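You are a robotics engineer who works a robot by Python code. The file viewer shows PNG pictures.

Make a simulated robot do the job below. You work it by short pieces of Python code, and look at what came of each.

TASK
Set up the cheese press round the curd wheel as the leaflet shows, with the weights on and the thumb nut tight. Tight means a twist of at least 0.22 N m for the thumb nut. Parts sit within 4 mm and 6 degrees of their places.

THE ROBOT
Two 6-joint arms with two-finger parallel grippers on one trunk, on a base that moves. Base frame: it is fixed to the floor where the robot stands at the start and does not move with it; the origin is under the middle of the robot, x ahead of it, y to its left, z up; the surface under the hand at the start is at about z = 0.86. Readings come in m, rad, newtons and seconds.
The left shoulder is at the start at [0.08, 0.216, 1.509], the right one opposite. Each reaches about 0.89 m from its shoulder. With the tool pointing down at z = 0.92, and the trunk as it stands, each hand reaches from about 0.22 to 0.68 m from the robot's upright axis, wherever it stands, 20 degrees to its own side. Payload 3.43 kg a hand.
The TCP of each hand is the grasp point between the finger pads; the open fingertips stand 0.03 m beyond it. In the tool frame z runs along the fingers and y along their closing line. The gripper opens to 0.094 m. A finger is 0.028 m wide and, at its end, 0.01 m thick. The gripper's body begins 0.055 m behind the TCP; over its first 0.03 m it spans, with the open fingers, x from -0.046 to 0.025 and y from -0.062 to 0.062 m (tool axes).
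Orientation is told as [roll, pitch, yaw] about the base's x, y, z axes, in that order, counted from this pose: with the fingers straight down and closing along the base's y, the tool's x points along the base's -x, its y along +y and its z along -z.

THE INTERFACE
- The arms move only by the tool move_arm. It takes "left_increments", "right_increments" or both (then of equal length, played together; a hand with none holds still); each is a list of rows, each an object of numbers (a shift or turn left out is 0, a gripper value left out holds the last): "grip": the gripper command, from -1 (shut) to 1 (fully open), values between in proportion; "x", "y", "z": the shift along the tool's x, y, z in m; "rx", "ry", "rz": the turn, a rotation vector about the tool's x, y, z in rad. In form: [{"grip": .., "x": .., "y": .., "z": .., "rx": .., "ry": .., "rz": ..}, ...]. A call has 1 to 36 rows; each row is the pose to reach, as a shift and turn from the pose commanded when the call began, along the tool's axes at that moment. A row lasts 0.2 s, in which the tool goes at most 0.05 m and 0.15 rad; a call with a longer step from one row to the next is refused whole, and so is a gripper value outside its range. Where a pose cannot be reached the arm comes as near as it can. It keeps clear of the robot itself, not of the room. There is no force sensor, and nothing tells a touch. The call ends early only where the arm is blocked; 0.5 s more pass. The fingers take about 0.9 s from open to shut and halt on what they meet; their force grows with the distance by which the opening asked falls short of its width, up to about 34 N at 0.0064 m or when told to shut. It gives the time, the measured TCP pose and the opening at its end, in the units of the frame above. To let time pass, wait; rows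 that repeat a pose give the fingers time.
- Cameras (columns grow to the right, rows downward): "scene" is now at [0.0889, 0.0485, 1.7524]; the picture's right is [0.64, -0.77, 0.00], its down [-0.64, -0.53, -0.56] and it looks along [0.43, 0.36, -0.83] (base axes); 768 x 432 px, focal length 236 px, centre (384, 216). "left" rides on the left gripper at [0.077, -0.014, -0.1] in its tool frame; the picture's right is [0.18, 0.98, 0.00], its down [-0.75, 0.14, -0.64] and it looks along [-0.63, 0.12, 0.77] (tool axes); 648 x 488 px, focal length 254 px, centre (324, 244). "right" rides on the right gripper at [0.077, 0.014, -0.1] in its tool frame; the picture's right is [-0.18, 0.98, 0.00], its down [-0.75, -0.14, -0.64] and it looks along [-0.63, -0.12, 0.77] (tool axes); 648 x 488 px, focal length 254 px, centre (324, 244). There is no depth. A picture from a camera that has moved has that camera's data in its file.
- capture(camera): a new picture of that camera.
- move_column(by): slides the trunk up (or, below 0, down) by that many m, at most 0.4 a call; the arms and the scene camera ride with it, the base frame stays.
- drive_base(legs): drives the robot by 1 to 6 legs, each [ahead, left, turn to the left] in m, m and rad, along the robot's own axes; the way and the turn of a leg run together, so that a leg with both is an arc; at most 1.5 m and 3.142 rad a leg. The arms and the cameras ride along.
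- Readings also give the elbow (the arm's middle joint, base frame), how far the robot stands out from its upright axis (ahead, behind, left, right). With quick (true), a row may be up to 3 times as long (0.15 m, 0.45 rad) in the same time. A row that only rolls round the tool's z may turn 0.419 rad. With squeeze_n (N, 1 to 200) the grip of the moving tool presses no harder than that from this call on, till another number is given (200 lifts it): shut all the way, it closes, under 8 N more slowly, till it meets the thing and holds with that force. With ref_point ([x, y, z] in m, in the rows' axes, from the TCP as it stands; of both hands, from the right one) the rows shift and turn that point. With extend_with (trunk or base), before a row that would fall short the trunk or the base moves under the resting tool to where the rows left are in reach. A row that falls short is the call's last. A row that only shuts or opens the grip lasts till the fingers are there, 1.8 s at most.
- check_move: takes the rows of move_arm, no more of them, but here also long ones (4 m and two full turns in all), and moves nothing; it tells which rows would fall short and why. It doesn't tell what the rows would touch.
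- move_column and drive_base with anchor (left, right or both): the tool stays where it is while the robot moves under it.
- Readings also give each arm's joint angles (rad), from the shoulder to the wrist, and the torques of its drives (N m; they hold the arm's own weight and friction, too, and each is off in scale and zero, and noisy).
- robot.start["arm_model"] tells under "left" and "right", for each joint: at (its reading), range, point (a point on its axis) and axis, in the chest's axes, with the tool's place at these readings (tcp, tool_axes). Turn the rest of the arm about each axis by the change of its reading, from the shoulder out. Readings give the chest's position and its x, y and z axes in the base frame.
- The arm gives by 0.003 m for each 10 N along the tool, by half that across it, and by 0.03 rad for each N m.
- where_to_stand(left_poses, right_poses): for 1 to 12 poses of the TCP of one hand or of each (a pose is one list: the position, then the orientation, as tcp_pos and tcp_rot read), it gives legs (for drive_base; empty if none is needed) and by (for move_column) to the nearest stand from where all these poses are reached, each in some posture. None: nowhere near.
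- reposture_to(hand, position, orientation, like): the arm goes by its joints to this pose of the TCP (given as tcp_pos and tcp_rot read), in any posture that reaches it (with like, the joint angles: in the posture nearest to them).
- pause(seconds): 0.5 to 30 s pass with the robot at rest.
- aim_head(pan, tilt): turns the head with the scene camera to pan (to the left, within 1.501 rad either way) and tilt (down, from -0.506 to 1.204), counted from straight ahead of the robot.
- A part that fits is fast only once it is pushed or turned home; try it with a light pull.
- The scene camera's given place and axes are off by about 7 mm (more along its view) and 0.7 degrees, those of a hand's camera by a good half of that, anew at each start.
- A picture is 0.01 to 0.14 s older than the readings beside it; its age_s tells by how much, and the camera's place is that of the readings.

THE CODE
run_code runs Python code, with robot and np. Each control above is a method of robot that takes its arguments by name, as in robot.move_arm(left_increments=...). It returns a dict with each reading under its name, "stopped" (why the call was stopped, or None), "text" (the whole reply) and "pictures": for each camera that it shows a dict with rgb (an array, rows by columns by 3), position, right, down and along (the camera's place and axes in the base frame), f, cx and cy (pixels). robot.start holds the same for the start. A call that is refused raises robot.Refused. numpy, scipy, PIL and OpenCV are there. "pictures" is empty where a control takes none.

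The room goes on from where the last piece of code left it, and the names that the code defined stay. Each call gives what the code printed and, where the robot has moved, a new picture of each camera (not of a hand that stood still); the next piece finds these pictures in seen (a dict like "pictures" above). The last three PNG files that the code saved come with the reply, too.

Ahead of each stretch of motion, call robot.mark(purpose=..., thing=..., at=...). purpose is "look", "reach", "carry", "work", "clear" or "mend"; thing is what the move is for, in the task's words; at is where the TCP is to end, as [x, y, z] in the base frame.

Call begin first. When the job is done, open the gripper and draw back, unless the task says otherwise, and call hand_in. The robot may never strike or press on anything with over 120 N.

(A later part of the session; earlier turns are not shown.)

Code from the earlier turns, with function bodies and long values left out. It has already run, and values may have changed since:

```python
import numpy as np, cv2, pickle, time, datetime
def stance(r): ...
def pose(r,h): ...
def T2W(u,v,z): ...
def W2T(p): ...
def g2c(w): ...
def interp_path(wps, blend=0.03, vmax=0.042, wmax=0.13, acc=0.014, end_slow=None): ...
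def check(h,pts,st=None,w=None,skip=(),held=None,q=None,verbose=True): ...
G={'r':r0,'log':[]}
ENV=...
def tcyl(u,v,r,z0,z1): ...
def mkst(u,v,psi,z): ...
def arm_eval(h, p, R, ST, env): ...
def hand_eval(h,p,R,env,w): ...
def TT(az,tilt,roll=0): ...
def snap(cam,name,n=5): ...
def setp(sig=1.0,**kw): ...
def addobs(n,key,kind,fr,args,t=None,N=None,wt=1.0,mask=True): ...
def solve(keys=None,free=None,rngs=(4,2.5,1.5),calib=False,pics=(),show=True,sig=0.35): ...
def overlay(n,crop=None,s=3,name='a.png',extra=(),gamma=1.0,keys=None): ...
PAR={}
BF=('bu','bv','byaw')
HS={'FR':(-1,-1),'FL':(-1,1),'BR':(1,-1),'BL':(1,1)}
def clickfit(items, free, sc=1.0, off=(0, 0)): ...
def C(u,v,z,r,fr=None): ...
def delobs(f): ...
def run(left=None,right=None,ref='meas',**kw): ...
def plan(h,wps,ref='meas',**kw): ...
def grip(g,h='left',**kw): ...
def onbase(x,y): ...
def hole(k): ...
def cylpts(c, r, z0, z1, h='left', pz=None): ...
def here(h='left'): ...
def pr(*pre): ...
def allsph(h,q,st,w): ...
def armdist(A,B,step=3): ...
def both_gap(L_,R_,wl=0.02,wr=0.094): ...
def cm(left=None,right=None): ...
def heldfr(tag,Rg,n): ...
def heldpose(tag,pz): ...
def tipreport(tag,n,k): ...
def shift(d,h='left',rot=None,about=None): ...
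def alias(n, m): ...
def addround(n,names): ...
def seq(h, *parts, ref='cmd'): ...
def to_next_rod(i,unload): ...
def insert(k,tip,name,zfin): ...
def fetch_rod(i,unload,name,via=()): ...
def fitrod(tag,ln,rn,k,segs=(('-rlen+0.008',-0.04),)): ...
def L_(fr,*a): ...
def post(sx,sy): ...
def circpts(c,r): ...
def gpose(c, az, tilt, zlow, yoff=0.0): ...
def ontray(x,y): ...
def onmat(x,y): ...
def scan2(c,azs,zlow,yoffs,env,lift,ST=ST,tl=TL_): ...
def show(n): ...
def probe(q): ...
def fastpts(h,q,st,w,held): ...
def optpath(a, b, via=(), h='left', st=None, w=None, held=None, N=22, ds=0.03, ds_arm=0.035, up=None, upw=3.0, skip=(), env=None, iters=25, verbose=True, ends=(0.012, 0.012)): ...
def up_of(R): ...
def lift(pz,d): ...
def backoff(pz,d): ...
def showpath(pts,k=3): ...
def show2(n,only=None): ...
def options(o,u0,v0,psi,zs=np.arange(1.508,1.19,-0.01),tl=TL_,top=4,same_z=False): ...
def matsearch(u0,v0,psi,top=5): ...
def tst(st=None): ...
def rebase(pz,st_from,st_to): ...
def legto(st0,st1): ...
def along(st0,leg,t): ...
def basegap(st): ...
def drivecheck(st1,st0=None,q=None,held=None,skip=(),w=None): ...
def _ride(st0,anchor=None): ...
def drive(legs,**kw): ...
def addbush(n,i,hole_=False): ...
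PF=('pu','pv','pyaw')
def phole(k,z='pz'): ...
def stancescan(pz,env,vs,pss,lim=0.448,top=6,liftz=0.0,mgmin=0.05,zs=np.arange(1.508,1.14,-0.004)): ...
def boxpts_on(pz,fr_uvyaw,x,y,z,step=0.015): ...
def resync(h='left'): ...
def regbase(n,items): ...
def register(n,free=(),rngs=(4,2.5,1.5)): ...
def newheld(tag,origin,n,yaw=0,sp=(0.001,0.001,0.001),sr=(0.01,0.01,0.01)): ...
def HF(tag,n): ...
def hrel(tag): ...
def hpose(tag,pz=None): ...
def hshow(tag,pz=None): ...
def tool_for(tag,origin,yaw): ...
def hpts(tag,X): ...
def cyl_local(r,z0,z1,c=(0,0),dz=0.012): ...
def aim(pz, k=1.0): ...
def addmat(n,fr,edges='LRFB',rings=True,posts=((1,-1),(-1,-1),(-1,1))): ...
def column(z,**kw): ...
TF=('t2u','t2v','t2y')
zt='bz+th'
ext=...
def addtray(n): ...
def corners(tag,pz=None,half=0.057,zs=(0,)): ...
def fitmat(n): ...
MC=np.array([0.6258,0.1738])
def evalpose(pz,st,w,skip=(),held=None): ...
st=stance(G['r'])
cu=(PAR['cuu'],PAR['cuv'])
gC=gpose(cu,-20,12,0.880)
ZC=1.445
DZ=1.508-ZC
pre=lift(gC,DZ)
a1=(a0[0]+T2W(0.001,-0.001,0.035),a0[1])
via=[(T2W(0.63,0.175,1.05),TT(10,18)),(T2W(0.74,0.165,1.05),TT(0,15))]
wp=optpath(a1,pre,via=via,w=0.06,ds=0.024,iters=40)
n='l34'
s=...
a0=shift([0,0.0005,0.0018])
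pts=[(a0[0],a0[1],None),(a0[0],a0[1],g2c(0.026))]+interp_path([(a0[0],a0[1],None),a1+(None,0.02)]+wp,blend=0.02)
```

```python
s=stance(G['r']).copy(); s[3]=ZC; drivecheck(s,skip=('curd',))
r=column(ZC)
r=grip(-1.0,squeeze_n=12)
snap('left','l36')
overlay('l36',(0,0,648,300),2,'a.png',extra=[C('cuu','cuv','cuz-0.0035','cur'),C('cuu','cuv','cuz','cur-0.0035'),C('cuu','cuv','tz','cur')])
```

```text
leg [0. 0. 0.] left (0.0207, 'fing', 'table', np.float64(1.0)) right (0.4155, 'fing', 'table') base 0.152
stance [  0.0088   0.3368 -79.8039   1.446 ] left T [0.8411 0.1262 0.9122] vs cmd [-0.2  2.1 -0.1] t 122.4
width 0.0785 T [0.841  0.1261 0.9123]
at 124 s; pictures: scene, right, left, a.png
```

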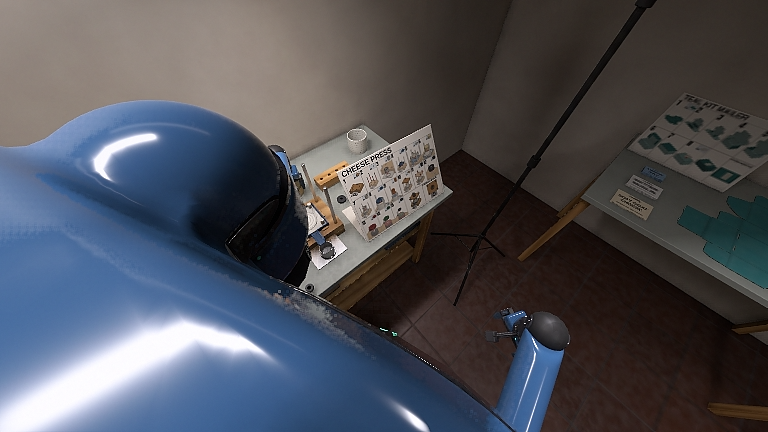

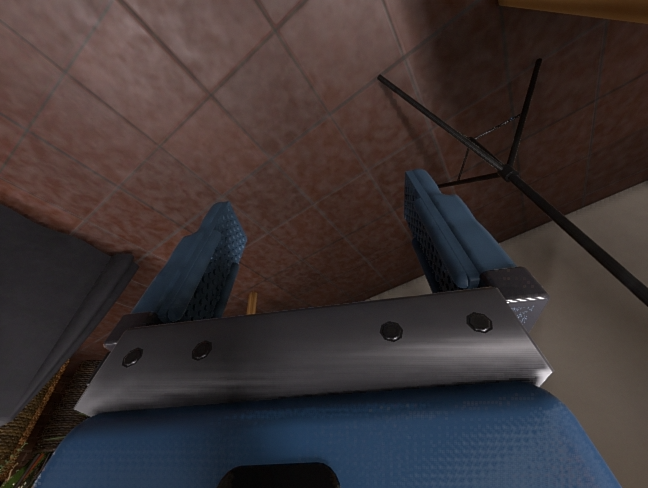

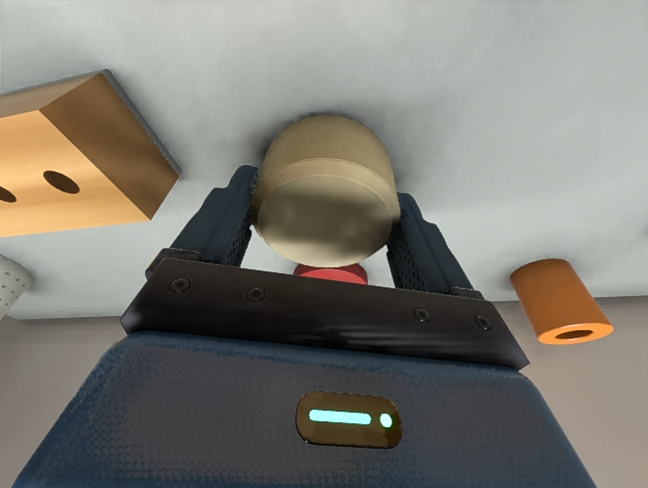

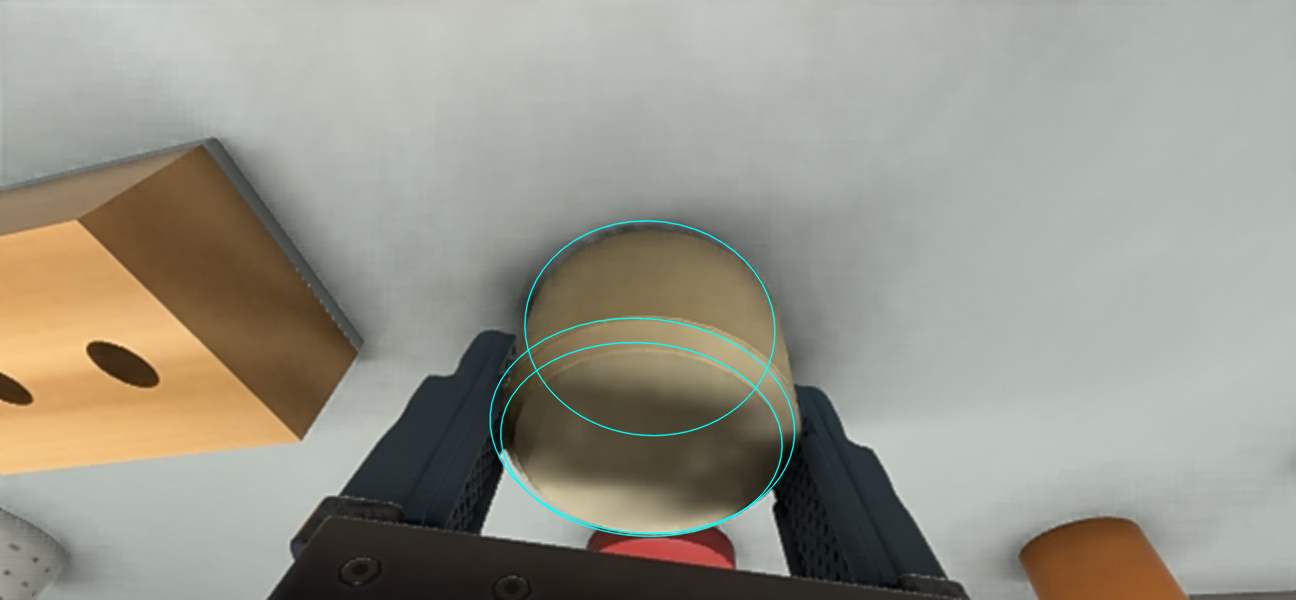

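```python
setp(cuc=(0.004,0.002),cuh=(0.049,0.002),cur=(0.0397,0.001))
newheld('CD',(PAR['cuu']+0.0006,PAR['cuv']+0.0018,PAR['tz']),'l36',np.radians(-20),sp=(0.002,0.001,0.0004),sr=(0.003,0.003,0))
def addcurd(n,fr,u=0,v=0,z='0',side=True):
    addobs(n,'c_top','arc',fr,(u,v,z+'+cuh','cur-cuc'),(-60,60)); addobs(n,'c_sh','arc',fr,(u,v,z+'+cuh-cuc','cur'),(-70,70))
    addobs(n,'c_far','arc',fr,(u,v,z+'+cuh','cur-cuc'),(150,210)); addobs(n,'c_bot','arc',fr,(u,v,z+'+cuc','cur'),(-45,45),wt=0.3)
    if side:
        for s in (1,-1): addobs(n,'c_s%d'%s,'sil',fr,(u,v,'cur',z+'+cuc',z+'+cuh-cuc',s),(0.1,0.6))
addcurd('l36',HF('CD','l36')); addcurd('l35',None,'cuu','cuv','tz')
solve(lambda k:k[0] in('l35','l36') and k[1][:2]=='c_',free=['CDx','CDy','CDz','cuu','cuv','cuc','cuh','cur']); hshow('CD','l36')
overlay('l36',(220,90,440,290),5,'a.png')
robot.mark(purpose='carry',thing='curd wheel',at=[float(x) for x in gpose(MC,0,12,0.956)[0]])
r=column(1.508)
snap('left','l37')
addcurd('l37',HF('CD','l37')); solve(lambda k:k[0]=='l37',free=['CDx','CDy','CDz']); hshow('CD','l37')
overlay('l37',(220,90,440,290),5,'b.png')
```

```text
edges 242 median |res| px 0.25 bad: [(('l36', 'c_bot'), 40, 0.8)]
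CDx=0.0076(0.2)  CDy=0.0001(0.1)  CDz=0.0522(0.3)  cuc=0.0052(0.0)  cuh=0.0503(0.3)  cur=0.0398(0.1)  cuu=0.8438(0.2)  cuv=0.1229(0.1)
CD origin [0.8443 0.125  0.8597] axis lean (u,v) mrad [-0.  0.] yaw -0.3491
stance [  0.0095   0.3381 -79.8039   1.5078] left T [0.841  0.1267 0.9757] vs cmd [-0.3  2.7  0.4] t 125.5
edges 106 median |res| px 0.25 bad: []
CDx=0.0075(0.1)  CDy=0.0001(0.1)  CDz=0.0522(0.2)
CD origin [0.8442 0.1257 0.9231] axis lean (u,v) mrad [ 0.9 -1.6] yaw -0.3500
at 125 s; pictures: scene, right, left, a.png, b.png
```

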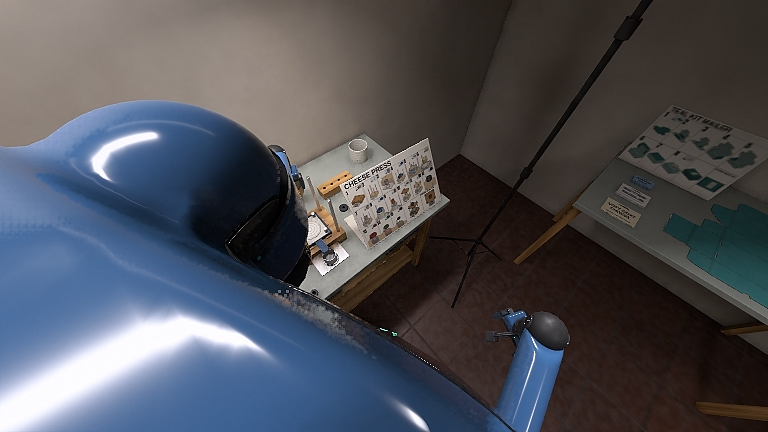

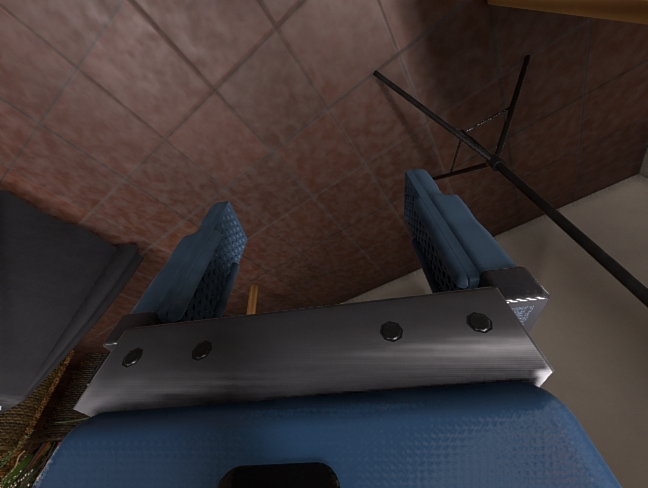

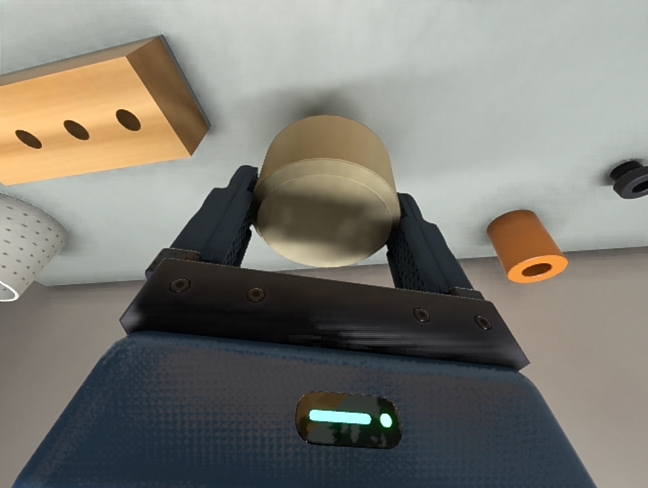

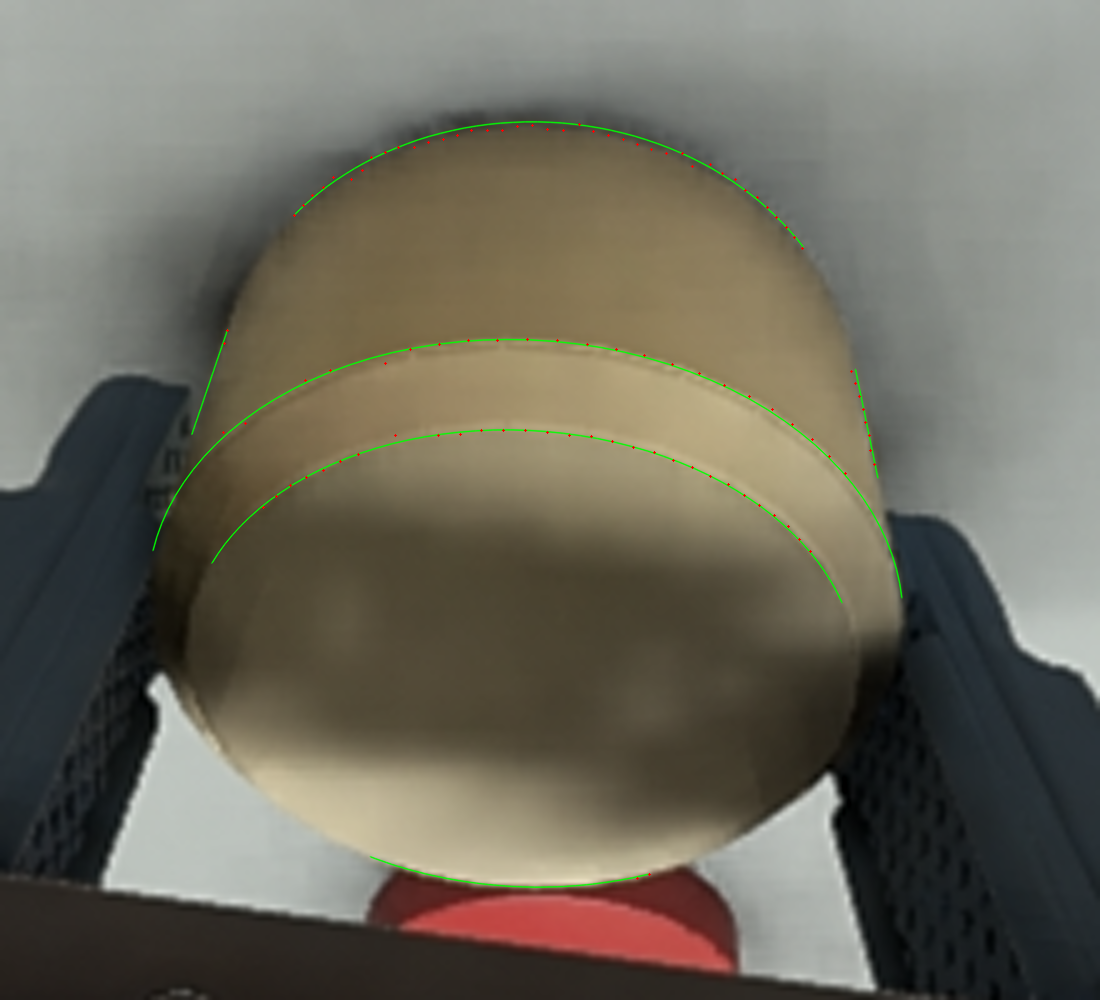

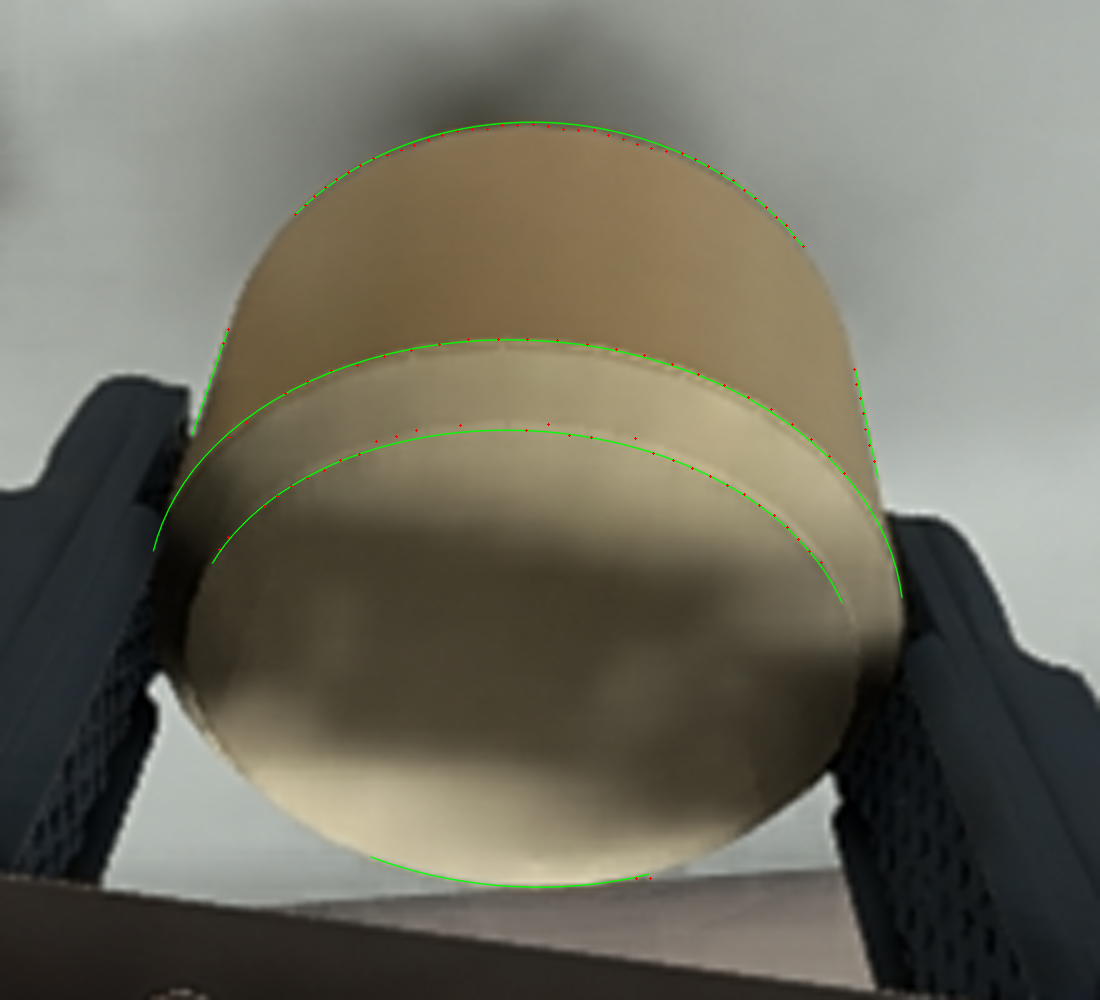

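```python
resync(); ENV.pop('curd',None)
held=hpts('CD',cyl_local(0.04,0,0.05))
MC=np.array([0.6257,0.1725]); b=tool_for('CD',(MC[0],MC[1],0.936),np.radians(2))
via=[(T2W(0.79,0.165,1.05),TT(-3,12)),(T2W(0.68,0.172,1.06),TT(2,12))]
wp=optpath(G['cmd']['left'],lift(b,0.04),via=via,held=held,w=0.079,up=up_of(b[1]),upw=4.0,ds=0.026,iters=40)
pts=plan('left',wp+[lift(b,0.015)+(None,0.015)],blend=0.015,vmax=0.036)
mg,cl,dq,q=check('left',pts,held=held,w=0.079); showpath(pts,2); cm(pts)
```

```text
optpath it 12 cost 1.84 len 0.31
left rows 12 joint margin (0.115, 6, array([ 1.0835,  0.2697,  1.8017, -0.0916, -1.8923,  0.4063])) max dq (0.24, 1) 
  clear [(0.0145, 'held', 'mat', 11), (0.0155, 'held', 'tray', 11), (0.0186, 'held', 'post1', 11), (0.0186, 'held', 'post3', 11), (0.0204, 'held', 'post2', 11)]
    [0.834 0.131 0.989] lean  12 toward  -18, cam side  162
    [0.802 0.153 1.041] lean  12 toward  -10, cam side  171
    [0.752 0.171 1.086] lean  12 toward   -2, cam side  179
    [0.684 0.173 1.088] lean  11 toward    8, cam side -172
    [0.631 0.172 1.048] lean  12 toward    9, cam side -172
    [0.622 0.172 1.016] lean  12 toward    2, cam side -178
    [0.622 0.172 1.004] lean  12 toward    2, cam side -178
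every row is in reach
at 125 s; pictures: scene
```

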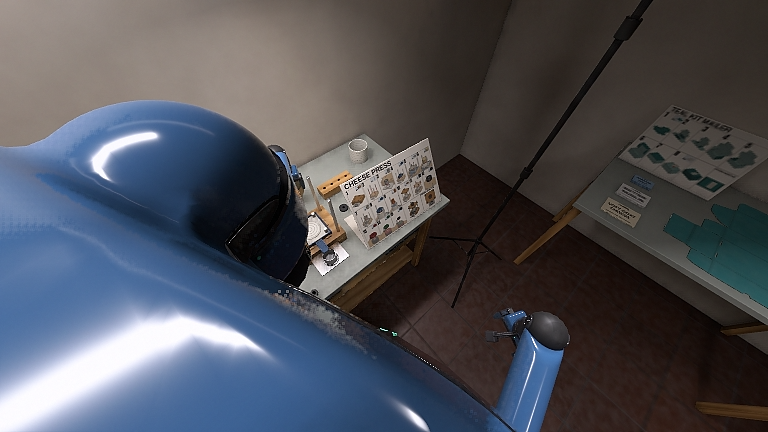

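```python
r=run(left=pts); hshow('CD')
snap('left','l38')
setp(m2u=(0.6257,0.002),m2v=(0.1725,0.002),m2y=(0.002,0.02),m2z=(0.923,0.003)); M2=('m2u','m2v','m2y')
exm=[C('%d*mp'%sx,'%d*mp'%sy,'m2z+mph','mpr',M2) for sx in (1,-1) for sy in (1,-1)]+[C(0,0,'m2z+mdh',0.0393,M2),C(0,0,'m2z+mt',0.0435,M2)]
overlay('l38',(130,0,530,280),3,'a.png',extra=exm+ext[:4]+[C('-hx','hy','bz','rr',BF),C('-hx','-hy','bz','rr',BF)],gamma=1.3)
```

```text
left T [0.6234 0.1738 1.0032] vs aim mm [ 1.2  1.5 -0.4] vs cmd [ 1.2  1.5 -0.4] rot mrad [ 1.7 -2.8  1.7] w 0.0785 chest z 1.5079 t 128.3
CD origin [0.627  0.1741 0.9506] axis lean (u,v) mrad [-2.8 -1.7] yaw 0.0366
at 128 s; pictures: scene, left, a.png
```

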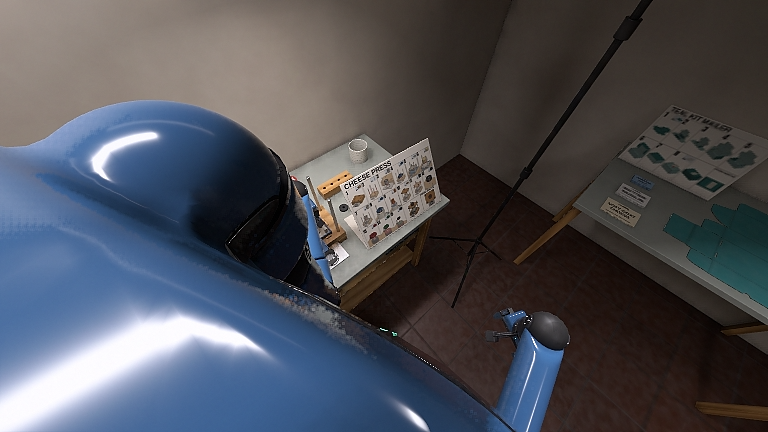

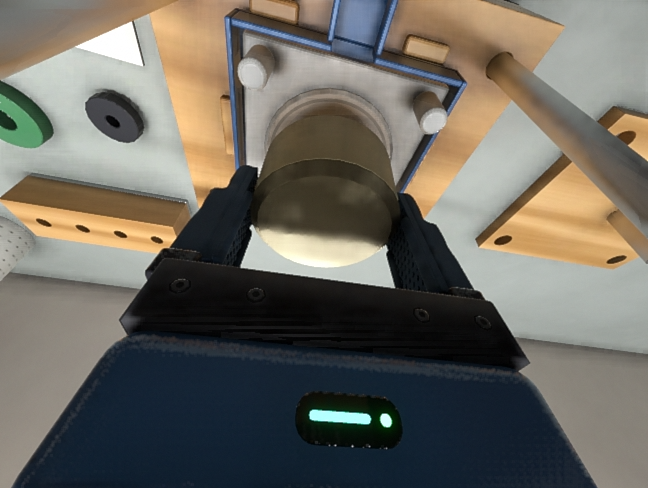

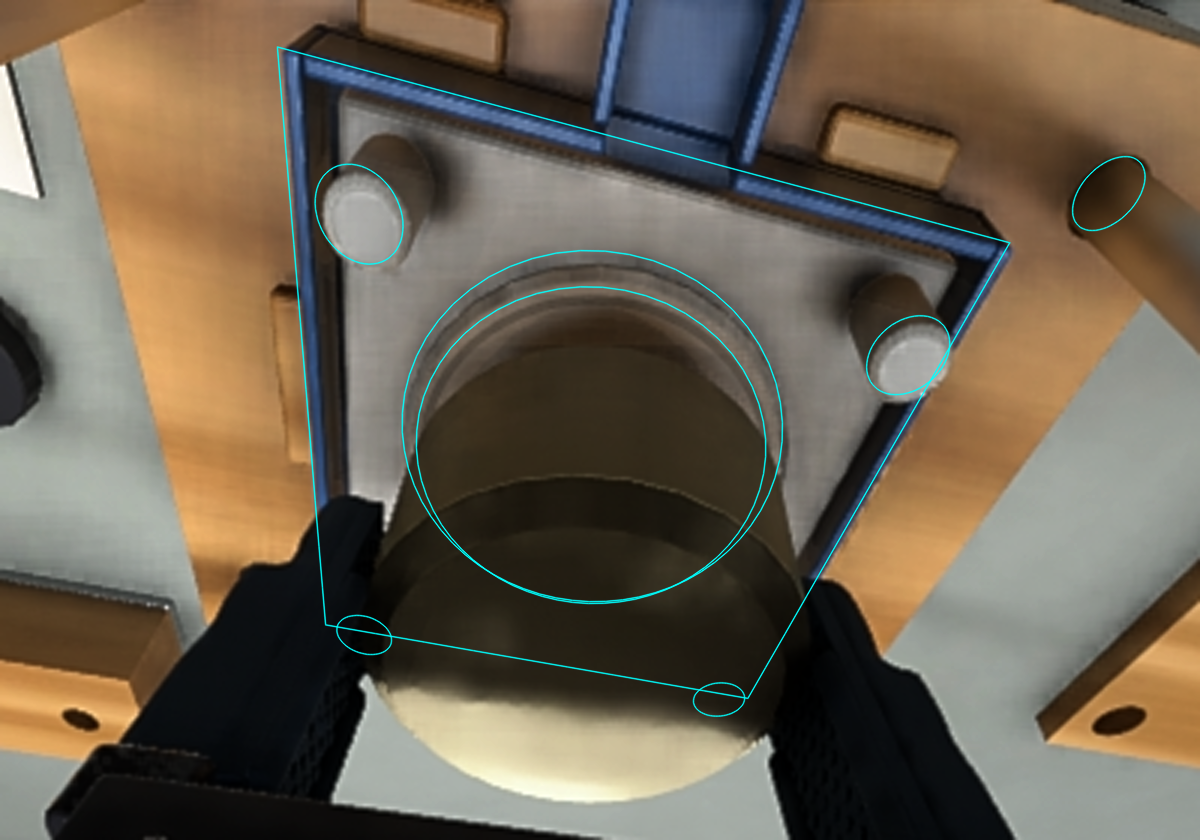

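```python
n='l38'
addobs(n,'bR','line',BF,('-0.06','-by','bz','0.04','-by','bz')); addobs(n,'bL','line',BF,('-0.05','by','bz','0.05','by','bz')); addobs(n,'bF','line',BF,('-bx','0.075','bz','-bx','by','bz'))
for s in (1,-1): addobs(n,'rFL%d'%s,'sil',BF,('-hx','hy','rr','bz','bz+0.06',s))
addobs(n,'n','circ',None,('nu','nv','nz','nr')); addobs(n,'bph','circ',PF,('hx','-hy','pz','phr')); addobs(n,'bph2','circ',PF,('hx','hy','pz','phr'))
addobs(n,'tRo','line',TF,('-ta','-tb',zt+'-0.0004','0','-tb',zt+'-0.0004')); addobs(n,'tLo','line',TF,('-ta','tb',zt+'-0.0004','0.01','tb',zt+'-0.0004'))
addobs(n,'tFi1','line',TF,('-ta+tw','-0.055',zt+'-0.0002','-ta+tw','-tsw',zt+'-0.0002')); addobs(n,'tFi2','line',TF,('-ta+tw','tsw',zt+'-0.0002','-ta+tw','0.055',zt+'-0.0002'))
solve(lambda k:k[0]==n,free=[],pics=[n]); print([round(PAR[n+'_%d'%i]*1000,1) for i in range(6)])
def addm2(n,posts,rings):
    for sx,sy in posts:
        addobs(n,'Mpt%d%d'%(sx,sy),'arc',M2,('%d*mp'%sx,'%d*mp'%sy,'m2z+mph','mpr-0.0003'),(100,260))
        for s in (1,-1): addobs(n,'Mps%d%d%d'%(sx,sy,s),'sil',M2,('%d*mp'%sx,'%d*mp'%sy,'mpr','m2z+mt','m2z+mph',s),(0.25,0.85))
    for k in rings: addobs(n,'M'+k,'circ',M2,(0,0,'m2z+mdh',k))
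addm2('l38',((-1,1),(-1,-1)),()); addobs(n,'MF','line',M2,('-ma','-0.05','m2z+mt','-ma','0.05','m2z+mt'))
addobs(n,'MR','line',M2,('-0.05','-ma','m2z+mt','0.0','-ma','m2z+mt')); addobs(n,'ML','line',M2,('-0.03','ma','m2z+mt','0.02','ma','m2z+mt'))
solve(lambda k:k[0]==n and k[1][0]=='M',free=['m2u','m2v','m2y','m2z'])
hshow('CD',n)
overlay('l38',(200,0,480,200),4.5,'a.png',gamma=0.8,extra=[C(0,0,'m2z+mdh',0.0393,M2)])
```

```text
edges 306 median |res| px 0.27 bad: [(('l38', 'tFi2'), 20, 2.4)]

[-0.3, -0.5, -0.8, 0.7, 1.1, 1.4]
edges 134 median |res| px 0.50 bad: [(('l38', 'MR'), 31, 0.7)]
m2u=0.6265(0.0)  m2v=0.1733(0.0)  m2y=0.0016(1.2)  m2z=0.9226(0.1)
CD origin [0.6265 0.1738 0.9498] axis lean (u,v) mrad [-1.8 -2.6] yaw 0.0374
at 128 s; pictures: a.png
```

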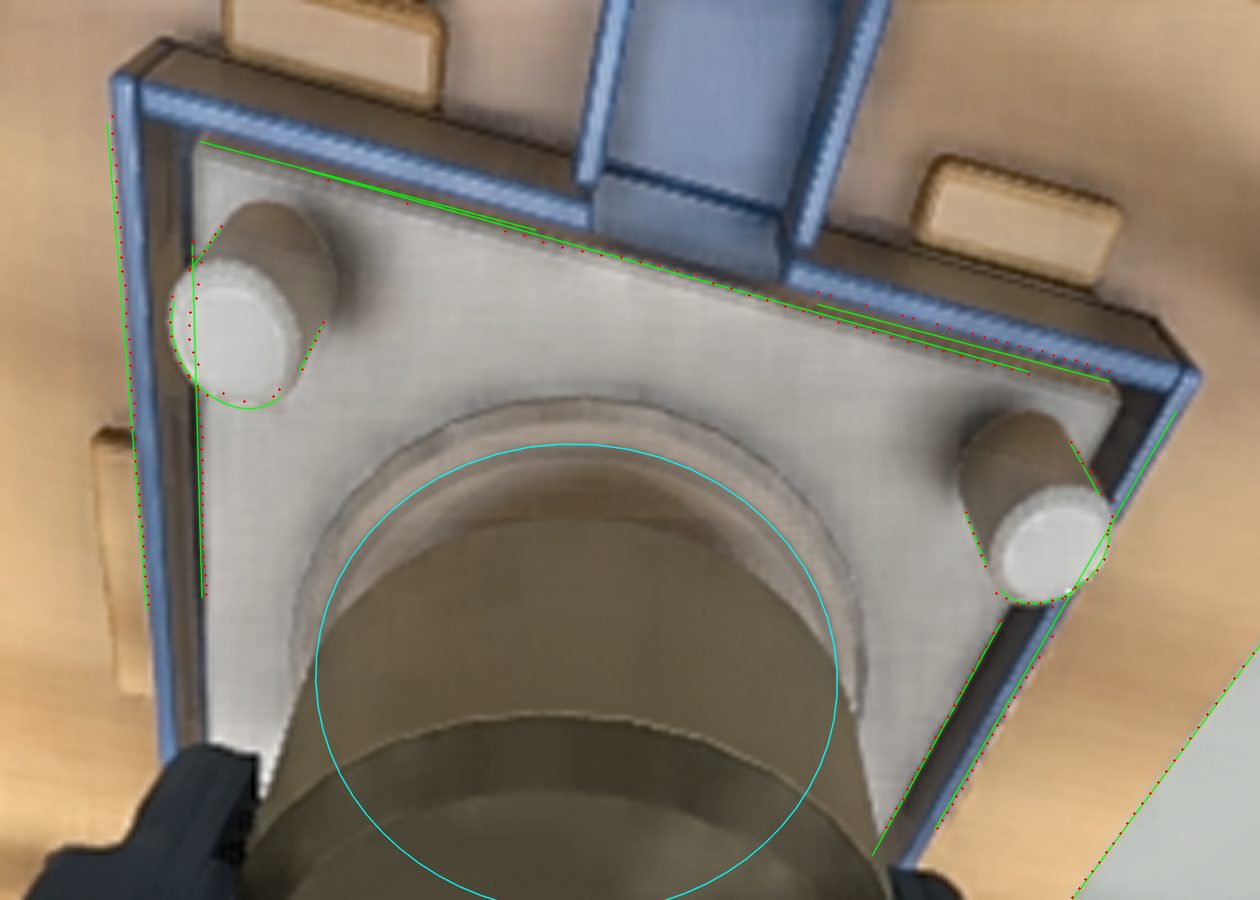

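```python
t2=shift([-0.0002,-0.0005,0.9338-0.9498])
r=run(left=plan('left',[t2+(None,0.006)])); hshow('CD'); print(G['r']['left_joint torques'],G['log'][-2]['left_joint torques'])
snap('left','l39'); n='l39'
def regstd(n,items):
    for it in items:
        if it=='bR': addobs(n,'bR','line',BF,('-0.06','-by','bz','0.03','-by','bz'))
        if it=='bL': addobs(n,'bL','line',BF,('-0.05','by','bz','0.03','by','bz'))
        if it=='nut': addobs(n,'n','circ',None,('nu','nv','nz','nr'))
        if it[:3]=='rod':
            sx,sy=HS[it[3:5]]
            for s in (1,-1): addobs(n,it[:5]+'%d'%s,'sil',BF,('%d*hx'%sx,'%d*hy'%sy,'rr','bz','bz+0.06',s))
regstd(n,['bR','bL','nut','rodFL']); addm2(n,((-1,1),(-1,-1)),())
solve(lambda k:k[0]==n,free=[],pics=[n]); print([round(PAR[n+'_%d'%i]*1000,1) for i in range(6)])
addcurd(n,HF('CD',n)); solve(lambda k:k[0]==n and k[1][:2]=='c_',free=['CDx','CDy','CDz']); hshow('CD',n)
overlay(n,(180,0,500,280),3.5,'a.png',gamma=0.8)
```

```text
left T [0.6236 0.1727 0.9872] vs aim mm [ 1.6  0.9 -0.4] vs cmd [ 1.6  0.9 -0.4] rot mrad [ 1.7 -0.8  2.7] w 0.0785 chest z 1.5079 t 129.3
CD origin [0.6271 0.173  0.9346] axis lean (u,v) mrad [-0.8 -1.7] yaw 0.0376
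[-0.5, 9.47, 0.44, 6.69, -0.07, 0.21, -0.01] [-0.58, 9.09, 0.02, 7.0, -0.09, 0.09, 0.01]
edges 234 median |res| px 0.26 bad: [(('l39', 'Mps-11-1'), 6, 0.9)]

[-0.4, -0.7, 0.4, 2.6, 0.0, 0.5]
edges 82 median |res| px 0.50 bad: []
CDx=0.0072(0.1)  CDy=0.0001(0.1)  CDz=0.0525(0.2)
CD origin [0.627  0.1726 0.9348] axis lean (u,v) mrad [-3.8 -3.1] yaw 0.0373
at 129 s; pictures: scene, left, a.png
```

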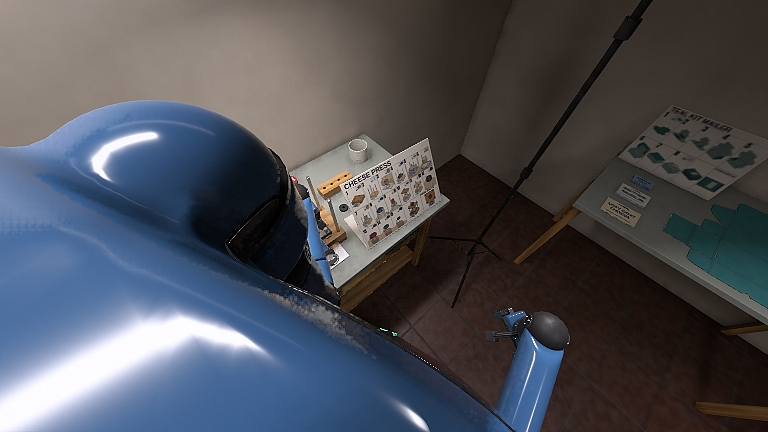

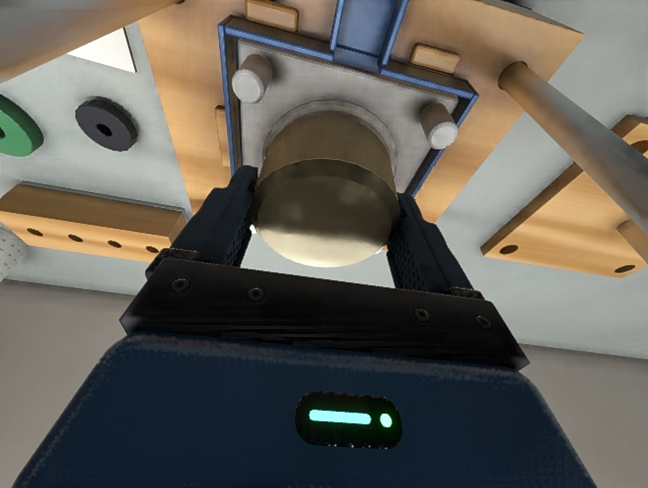

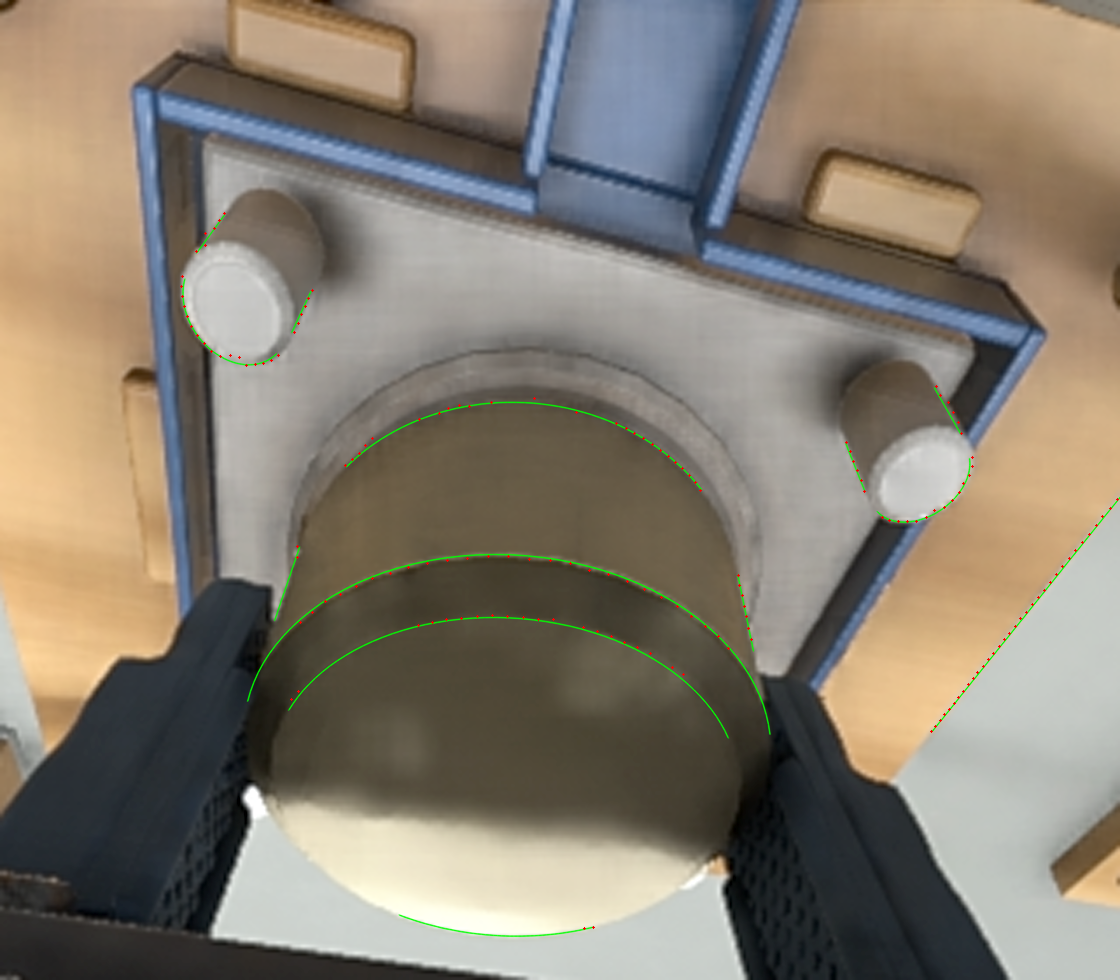

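```python
MC=np.array([0.6263,0.1730]); ENV['curd']=tcyl(0.6268,0.1728,0.04,0.934,0.985)
stM=stance(G['r']).copy(); stM[:2]=T2W(0.0098,0.3376,0)[:2]; stM[3]=1.508
hc=(PAR['hu'],PAR['hv'])
def hev(pz,st,w,skip=(),held=None,lifts=(0,)):
    m=9;c=(9,)
    for d in lifts:
        mm,cc=evalpose(lift(pz,d),st,w,skip,held)
        m=min(m,mm)
        if cc is None: return m,(-1,'','')
        c=min(c,cc)
    return round(float(m),3),c
res=[]
for tilt in (-12,0,12,20):
  for yo in (0.0465,-0.0465):
    pl=[]
    for az in range(-180,180,10):
        m,c=hev(gpose(MC,az,tilt,0.996,yo),stM,0.02,('curd',),lifts=(0,0.035,0.07))
        if m>0.03 and c[0]>0.008: pl.append((c[0],az,m,c[1:]))
    print(tilt,yo,'place',sorted(pl,reverse=True)[:3])
    for v0 in (0.1,0.15,0.2):
        pk=[]
        for z in (1.508,1.48,1.45):
          for az in range(-180,180,15):
            m,c=hev(gpose(hc,az,tilt,0.926,yo),mkst(0.143,v0,np.radians(-80),z),0.03,('hoop',),lifts=(0,0.03))
            if m>0.04 and c[0]>0.015: pk.append((z,az))
          if pk: break
        print('    pick v0',v0,pk[:1],[a for z,a in pk])
```

```text
-12 0.0465 place []
    pick v0 0.1 [(1.508, -180)] [-180, -165, -150, -135, 165]
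    pick v0 0.15 [(1.48, -180)] [-180, -165, -150, 165]
    pick v0 0.2 [] []
-12 -0.0465 place [(0.0194, -160, 0.032, ('body', 'rodBR')), (0.0098, -170, 0.044, ('body', 'rodFR'))]
    pick v0 0.1 [(1.508, 60)] [60, 75, 90, 105, 120, 135]
    pick v0 0.15 [(1.48, 75)] [75, 90, 105, 120]
    pick v0 0.2 [] []
0 0.0465 place []
    pick v0 0.1 [(1.508, -135)] [-135, -120, -105]
    pick v0 0.15 [(1.45, -150)] [-150, -135, -120, -105]
    pick v0 0.2 [] []
0 -0.0465 place []
    pick v0 0.1 [(1.508, 45)] [45, 60, 75]
    pick v0 0.15 [(1.45, 30)] [30, 45, 60, 75]
    pick v0 0.2 [] []
12 0.0465 place [(0.0124, 0, 0.052, ('wrist', 'rodFR'))]
    pick v0 0.1 [(1.508, -120)] [-120, -105, -90, -75, -60, -45]
    pick v0 0.15 [(1.48, -105)] [-105, -90, -75, -60]
    pick v0 0.2 [] []
12 -0.0465 place [(0.0129, -10, 0.053, ('cam', 'rodFL')), (0.0117, 0, 0.043, ('wrist', 'rodFL'))]
    pick v0 0.1 [(1.508, -30)] [-30, -15, 0, 15, 30, 45]
    pick v0 0.15 [(1.48, -15)] [-15, 0, 15, 30]
    pick v0 0.2 [] []
20 0.0465 place [(0.0116, -60, 0.108, ('cam', 'rodFL'))]
    pick v0 0.1 [(1.508, -105)] [-105, -90, -75, -60, -45, -30, -15]
    pick v0 0.15 [(1.508, -90)] [-90, -75, -60, -45]
    pick v0 0.2 [(1.45, -90)] [-90, -75, -60, -45]
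20 -0.0465 place []
    pick v0 0.1 [(1.508, -45)] [-45, -30, -15, 0, 15, 30, 45]
    pick v0 0.15 [(1.508, -30)] [-30, -15, 0, 15]
    pick v0 0.2 [(1.45, -30)] [-30, -15, 0, 15]
at 129 s; pictures: none, as the robot has not moved
```

```python
envP=[ENV[k] for k in ('rodFR','rodFL','rodBR','rodBL','leaflet','prop')]
STs=np.array([mkst(u,v,np.radians(-80),1.508) for u in np.arange(0.143,-0.16,-0.03) for v in np.arange(0.0,0.5,0.05)])
TS=np.array([tst(s) for s in STs])
def placescan(c,zlow,lifts,w,yoffs,tilts,STs,env,azs=range(-180,180,10),mgmin=0.05):
    out=[]
    for tilt in tilts:
        for yo in yoffs:
            for az in azs:
                pz=gpose(c,az,tilt,zlow,yo); h=min(hand_eval('left',*lift(pz,d),env,w) for d in lifts)
                if h<0.008: continue
                cl=np.full(len(STs),h); mg=np.full(len(STs),9.)
                for d in lifts:
                    a,b_=arm_eval('left',*lift(pz,d),STs,env); cl=np.minimum(cl,a); mg=np.minimum(mg,b_)
                for i in np.where((mg>mgmin)&(cl>0.008))[0]: out.append((round(cl[i],4),round(mg[i],2),tilt,yo,az,i))
    return out
oH=placescan(MC,0.996,(0,0.035,0.07),0.02,(0.0465,-0.0465),(-20,-12,-6,0,6,12,20,28),STs,envP)
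for i in range(len(STs)):
    c=[o for o in oH if o[5]==i]
    if c and TS[i][0]>-0.05: print(TS[i][:2].round(3),[tuple(map(float,x[:5])) for x in sorted(c,reverse=True)[:1]])
```

```text
[0.083 0.2  ] [(0.009, 0.06, -20.0, 0.0465, 150.0)]
[0.083 0.25 ] [(0.0089, 0.07, -20.0, -0.0465, -150.0)]
[0.083 0.45 ] [(0.0188, 0.11, -20.0, -0.0465, 120.0)]
[0.053 0.05 ] [(0.0125, 0.09, -20.0, 0.0465, -110.0)]
[0.053 0.1  ] [(0.0089, 0.11, -20.0, -0.0465, -150.0)]
[0.053 0.15 ] [(0.0089, 0.1, -20.0, -0.0465, -150.0)]
[0.053 0.2  ] [(0.009, 0.1, -20.0, 0.0465, 150.0)]
[0.053 0.25 ] [(0.009, 0.11, -20.0, 0.0465, 150.0)]
[0.053 0.3  ] [(0.009, 0.1, -20.0, 0.0465, 150.0)]
[0.053 0.35 ] [(0.0095, 0.06, -20.0, -0.0465, 110.0)]
[0.053 0.4  ] [(0.0188, 0.1, -20.0, -0.0465, 120.0)]
[0.053 0.45 ] [(0.0188, 0.17, -20.0, -0.0465, 120.0)]
[0.023 0.05 ] [(0.0221, 0.08, -20.0, 0.0465, -120.0)]
[0.023 0.1  ] [(0.0221, 0.1, -20.0, 0.0465, -120.0)]
[0.023 0.15 ] [(0.0221, 0.06, -20.0, 0.0465, -120.0)]
[0.023 0.2  ] [(0.0135, 0.07, -20.0, 0.0465, -130.0)]
[0.023 0.25 ] [(0.018, 0.07, -20.0, -0.0465, 130.0)]
[0.023 0.3  ] [(0.0188, 0.08, -20.0, -0.0465, 120.0)]
[0.023 0.35 ] [(0.0188, 0.11, -20.0, -0.0465, 120.0)]
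[0.023 0.4  ] [(0.0188, 0.15, -20.0, -0.0465, 120.0)]
[0.023 0.45 ] [(0.0262, 0.05, -12.0, -0.0465, 120.0)]
[-0.007 -0.   ] [(0.0131, 0.06, -12.0, -0.0465, -90.0)]
[-0.007  0.05 ] [(0.0221, 0.12, -20.0, 0.0465, -120.0)]
[-0.007  0.1  ] [(0.0221, 0.1, -20.0, 0.0465, -120.0)]
[-0.007  0.15 ] [(0.0221, 0.07, -20.0, 0.0465, -120.0)]
[-0.007  0.2  ] [(0.018, 0.06, -20.0, -0.0465, 130.0)]
[-0.007  0.25 ] [(0.018, 0.1, -20.0, -0.0465, 130.0)]
[-0.007  0.3  ] [(0.0188, 0.08, -20.0, -0.0465, 120.0)]
[-0.007  0.35 ] [(0.0194, 0.05, -12.0, -0.0465, -160.0)]
[-0.007  0.4  ] [(0.0194, 0.07, -12.0, -0.0465, -160.0)]
[-0.007  0.45 ] [(0.0262, 0.07, -12.0, -0.0465, 120.0)]
[-0.037  0.   ] [(0.0324, 0.07, -6.0, -0.0465, -70.0)]
[-0.037  0.05 ] [(0.0221, 0.14, -20.0, 0.0465, -120.0)]
[-0.037  0.1  ] [(0.0221, 0.12, -20.0, 0.0465, -120.0)]
[-0.037  0.15 ] [(0.0221, 0.08, -20.0, 0.0465, -120.0)]
[-0.037  0.2  ] [(0.0194, 0.08, -12.0, -0.0465, -160.0)]
[-0.037  0.25 ] [(0.0194, 0.08, -12.0, -0.0465, -160.0)]
[-0.037  0.3  ] [(0.0194, 0.08, -12.0, -0.0465, -160.0)]
[-0.037  0.35 ] [(0.0194, 0.09, -12.0, -0.0465, -160.0)]
[-0.037  0.4  ] [(0.0262, 0.06, -12.0, -0.0465, 120.0)]
[-0.037  0.45 ] [(0.0283, 0.07, -12.0, -0.0465, 110.0)]
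at 129 s; pictures: none, as the robot has not moved
```

```python
for tilt in (-12,-6,0,6,12,20,28):
    for yo in (0.0465,-0.0465):
        c=[o for o in oH if o[2]==tilt and o[3]==yo]
        # prefer short drives from A
        sc=sorted(c,key=lambda o:-(min(o[0],0.03)-0.04*np.hypot(TS[o[5]][0]-0.143,TS[o[5]][1]-0.1)))[:3]
        print(tilt,yo,[(float(o[0]),float(o[1]),o[4],TS[o[5]][:2].round(2).tolist()) for o in sc])
oF=placescan(MC,1.001,(0,0.03),0.03,(0,),(-35,-25,-12,0,12,25,35),STs,envP)
for tilt in (-35,-25,-12,0,12,25,35):
    c=[o for o in oF if o[2]==tilt]
    sc=sorted(c,key=lambda o:-(min(o[0],0.03)-0.04*np.hypot(TS[o[5]][0]-0.143,TS[o[5]][1]-0.03)))[:3]
    print('follower',tilt,[(float(o[0]),float(o[1]),o[4],TS[o[5]][:2].round(2).tolist()) for o in sc])
```

```text
-12 0.0465 [(0.0233, 0.06, 60, [-0.1, 0.05]), (0.0217, 0.07, -120, [-0.07, 0.05]), (0.0233, 0.08, 60, [-0.1, 0.0])]
-12 -0.0465 [(0.029, 0.08, -70, [-0.04, 0.0]), (0.029, 0.08, -70, [-0.07, 0.05]), (0.029, 0.13, -70, [-0.07, 0.0])]
-6 0.0465 [(0.0164, 0.06, 170, [-0.07, 0.1]), (0.0164, 0.11, 170, [-0.1, 0.1]), (0.0163, 0.06, 60, [-0.1, 0.1])]
-6 -0.0465 [(0.0324, 0.07, -70, [-0.04, 0.0]), (0.0324, 0.08, -70, [-0.07, 0.05]), (0.0324, 0.09, -70, [-0.07, 0.0])]
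0 0.0465 [(0.0188, 0.06, 170, [-0.1, 0.1]), (0.02, 0.06, -10, [-0.13, 0.05]), (0.0188, 0.08, 170, [-0.1, 0.05])]
0 -0.0465 [(0.0272, 0.05, -70, [-0.07, 0.1]), (0.0272, 0.08, -70, [-0.07, 0.05]), (0.0272, 0.12, -70, [-0.1, 0.1])]
6 0.0465 [(0.0156, 0.08, 70, [-0.04, 0.0]), (0.0156, 0.07, 70, [-0.07, 0.1]), (0.0156, 0.05, 70, [-0.07, 0.15])]
6 -0.0465 [(0.0212, 0.06, 0, [-0.07, 0.1]), (0.0211, 0.07, -80, [-0.07, 0.05]), (0.0212, 0.1, 0, [-0.1, 0.1])]
12 0.0465 [(0.0124, 0.05, 0, [-0.01, 0.1]), (0.0124, 0.06, 0, [-0.01, 0.05]), (0.0124, 0.05, 0, [-0.01, 0.15])]
12 -0.0465 [(0.0129, 0.05, -10, [-0.01, 0.15]), (0.0129, 0.07, -10, [-0.04, 0.1]), (0.0117, 0.05, 0, [-0.01, 0.1])]
20 0.0465 [(0.0146, 0.06, 120, [-0.04, 0.0]), (0.0146, 0.06, 120, [-0.07, 0.05]), (0.0146, 0.12, 120, [-0.07, 0.0])]
20 -0.0465 []
28 0.0465 [(0.0103, 0.08, -50, [0.02, 0.15]), (0.0103, 0.1, -50, [-0.01, 0.15]), (0.0103, 0.11, -50, [-0.01, 0.2])]
28 -0.0465 [(0.0087, 0.09, -130, [-0.1, 0.35]), (0.0087, 0.06, -130, [-0.07, 0.4]), (0.0087, 0.07, -130, [-0.04, 0.45])]
follower -35 [(0.0152, 0.08, -180, [-0.01, 0.1]), (0.0152, 0.12, -180, [-0.04, 0.1]), (0.0152, 0.05, -180, [-0.04, 0.15])]
follower -25 [(0.0152, 0.09, -180, [0.02, 0.1]), (0.0101, 0.05, -70, [0.14, -0.0]), (0.0114, 0.08, -110, [0.08, 0.05])]
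follower -12 [(0.0315, 0.05, -130, [0.08, 0.05]), (0.0328, 0.07, -120, [0.08, 0.05]), (0.0315, 0.09, -130, [0.08, 0.1])]
follower 0 [(0.0347, 0.09, -20, [-0.07, 0.05]), (0.0354, 0.09, 160, [-0.07, 0.05]), (0.0299, 0.09, 170, [-0.07, 0.05])]
follower 12 [(0.0347, 0.07, -20, [0.05, 0.1]), (0.03, 0.09, -10, [0.05, 0.1]), (0.0347, 0.06, -20, [0.08, 0.15])]
follower 25 [(0.0216, 0.09, 20, [0.02, 0.1]), (0.0216, 0.08, 20, [-0.01, 0.05]), (0.0216, 0.17, 20, [-0.01, 0.1])]
follower 35 [(0.0152, 0.08, 0, [-0.01, 0.1]), (0.0152, 0.12, 0, [-0.04, 0.1]), (0.0152, 0.12, 0, [-0.04, 0.15])]
at 129 s; pictures: none, as the robot has not moved
```

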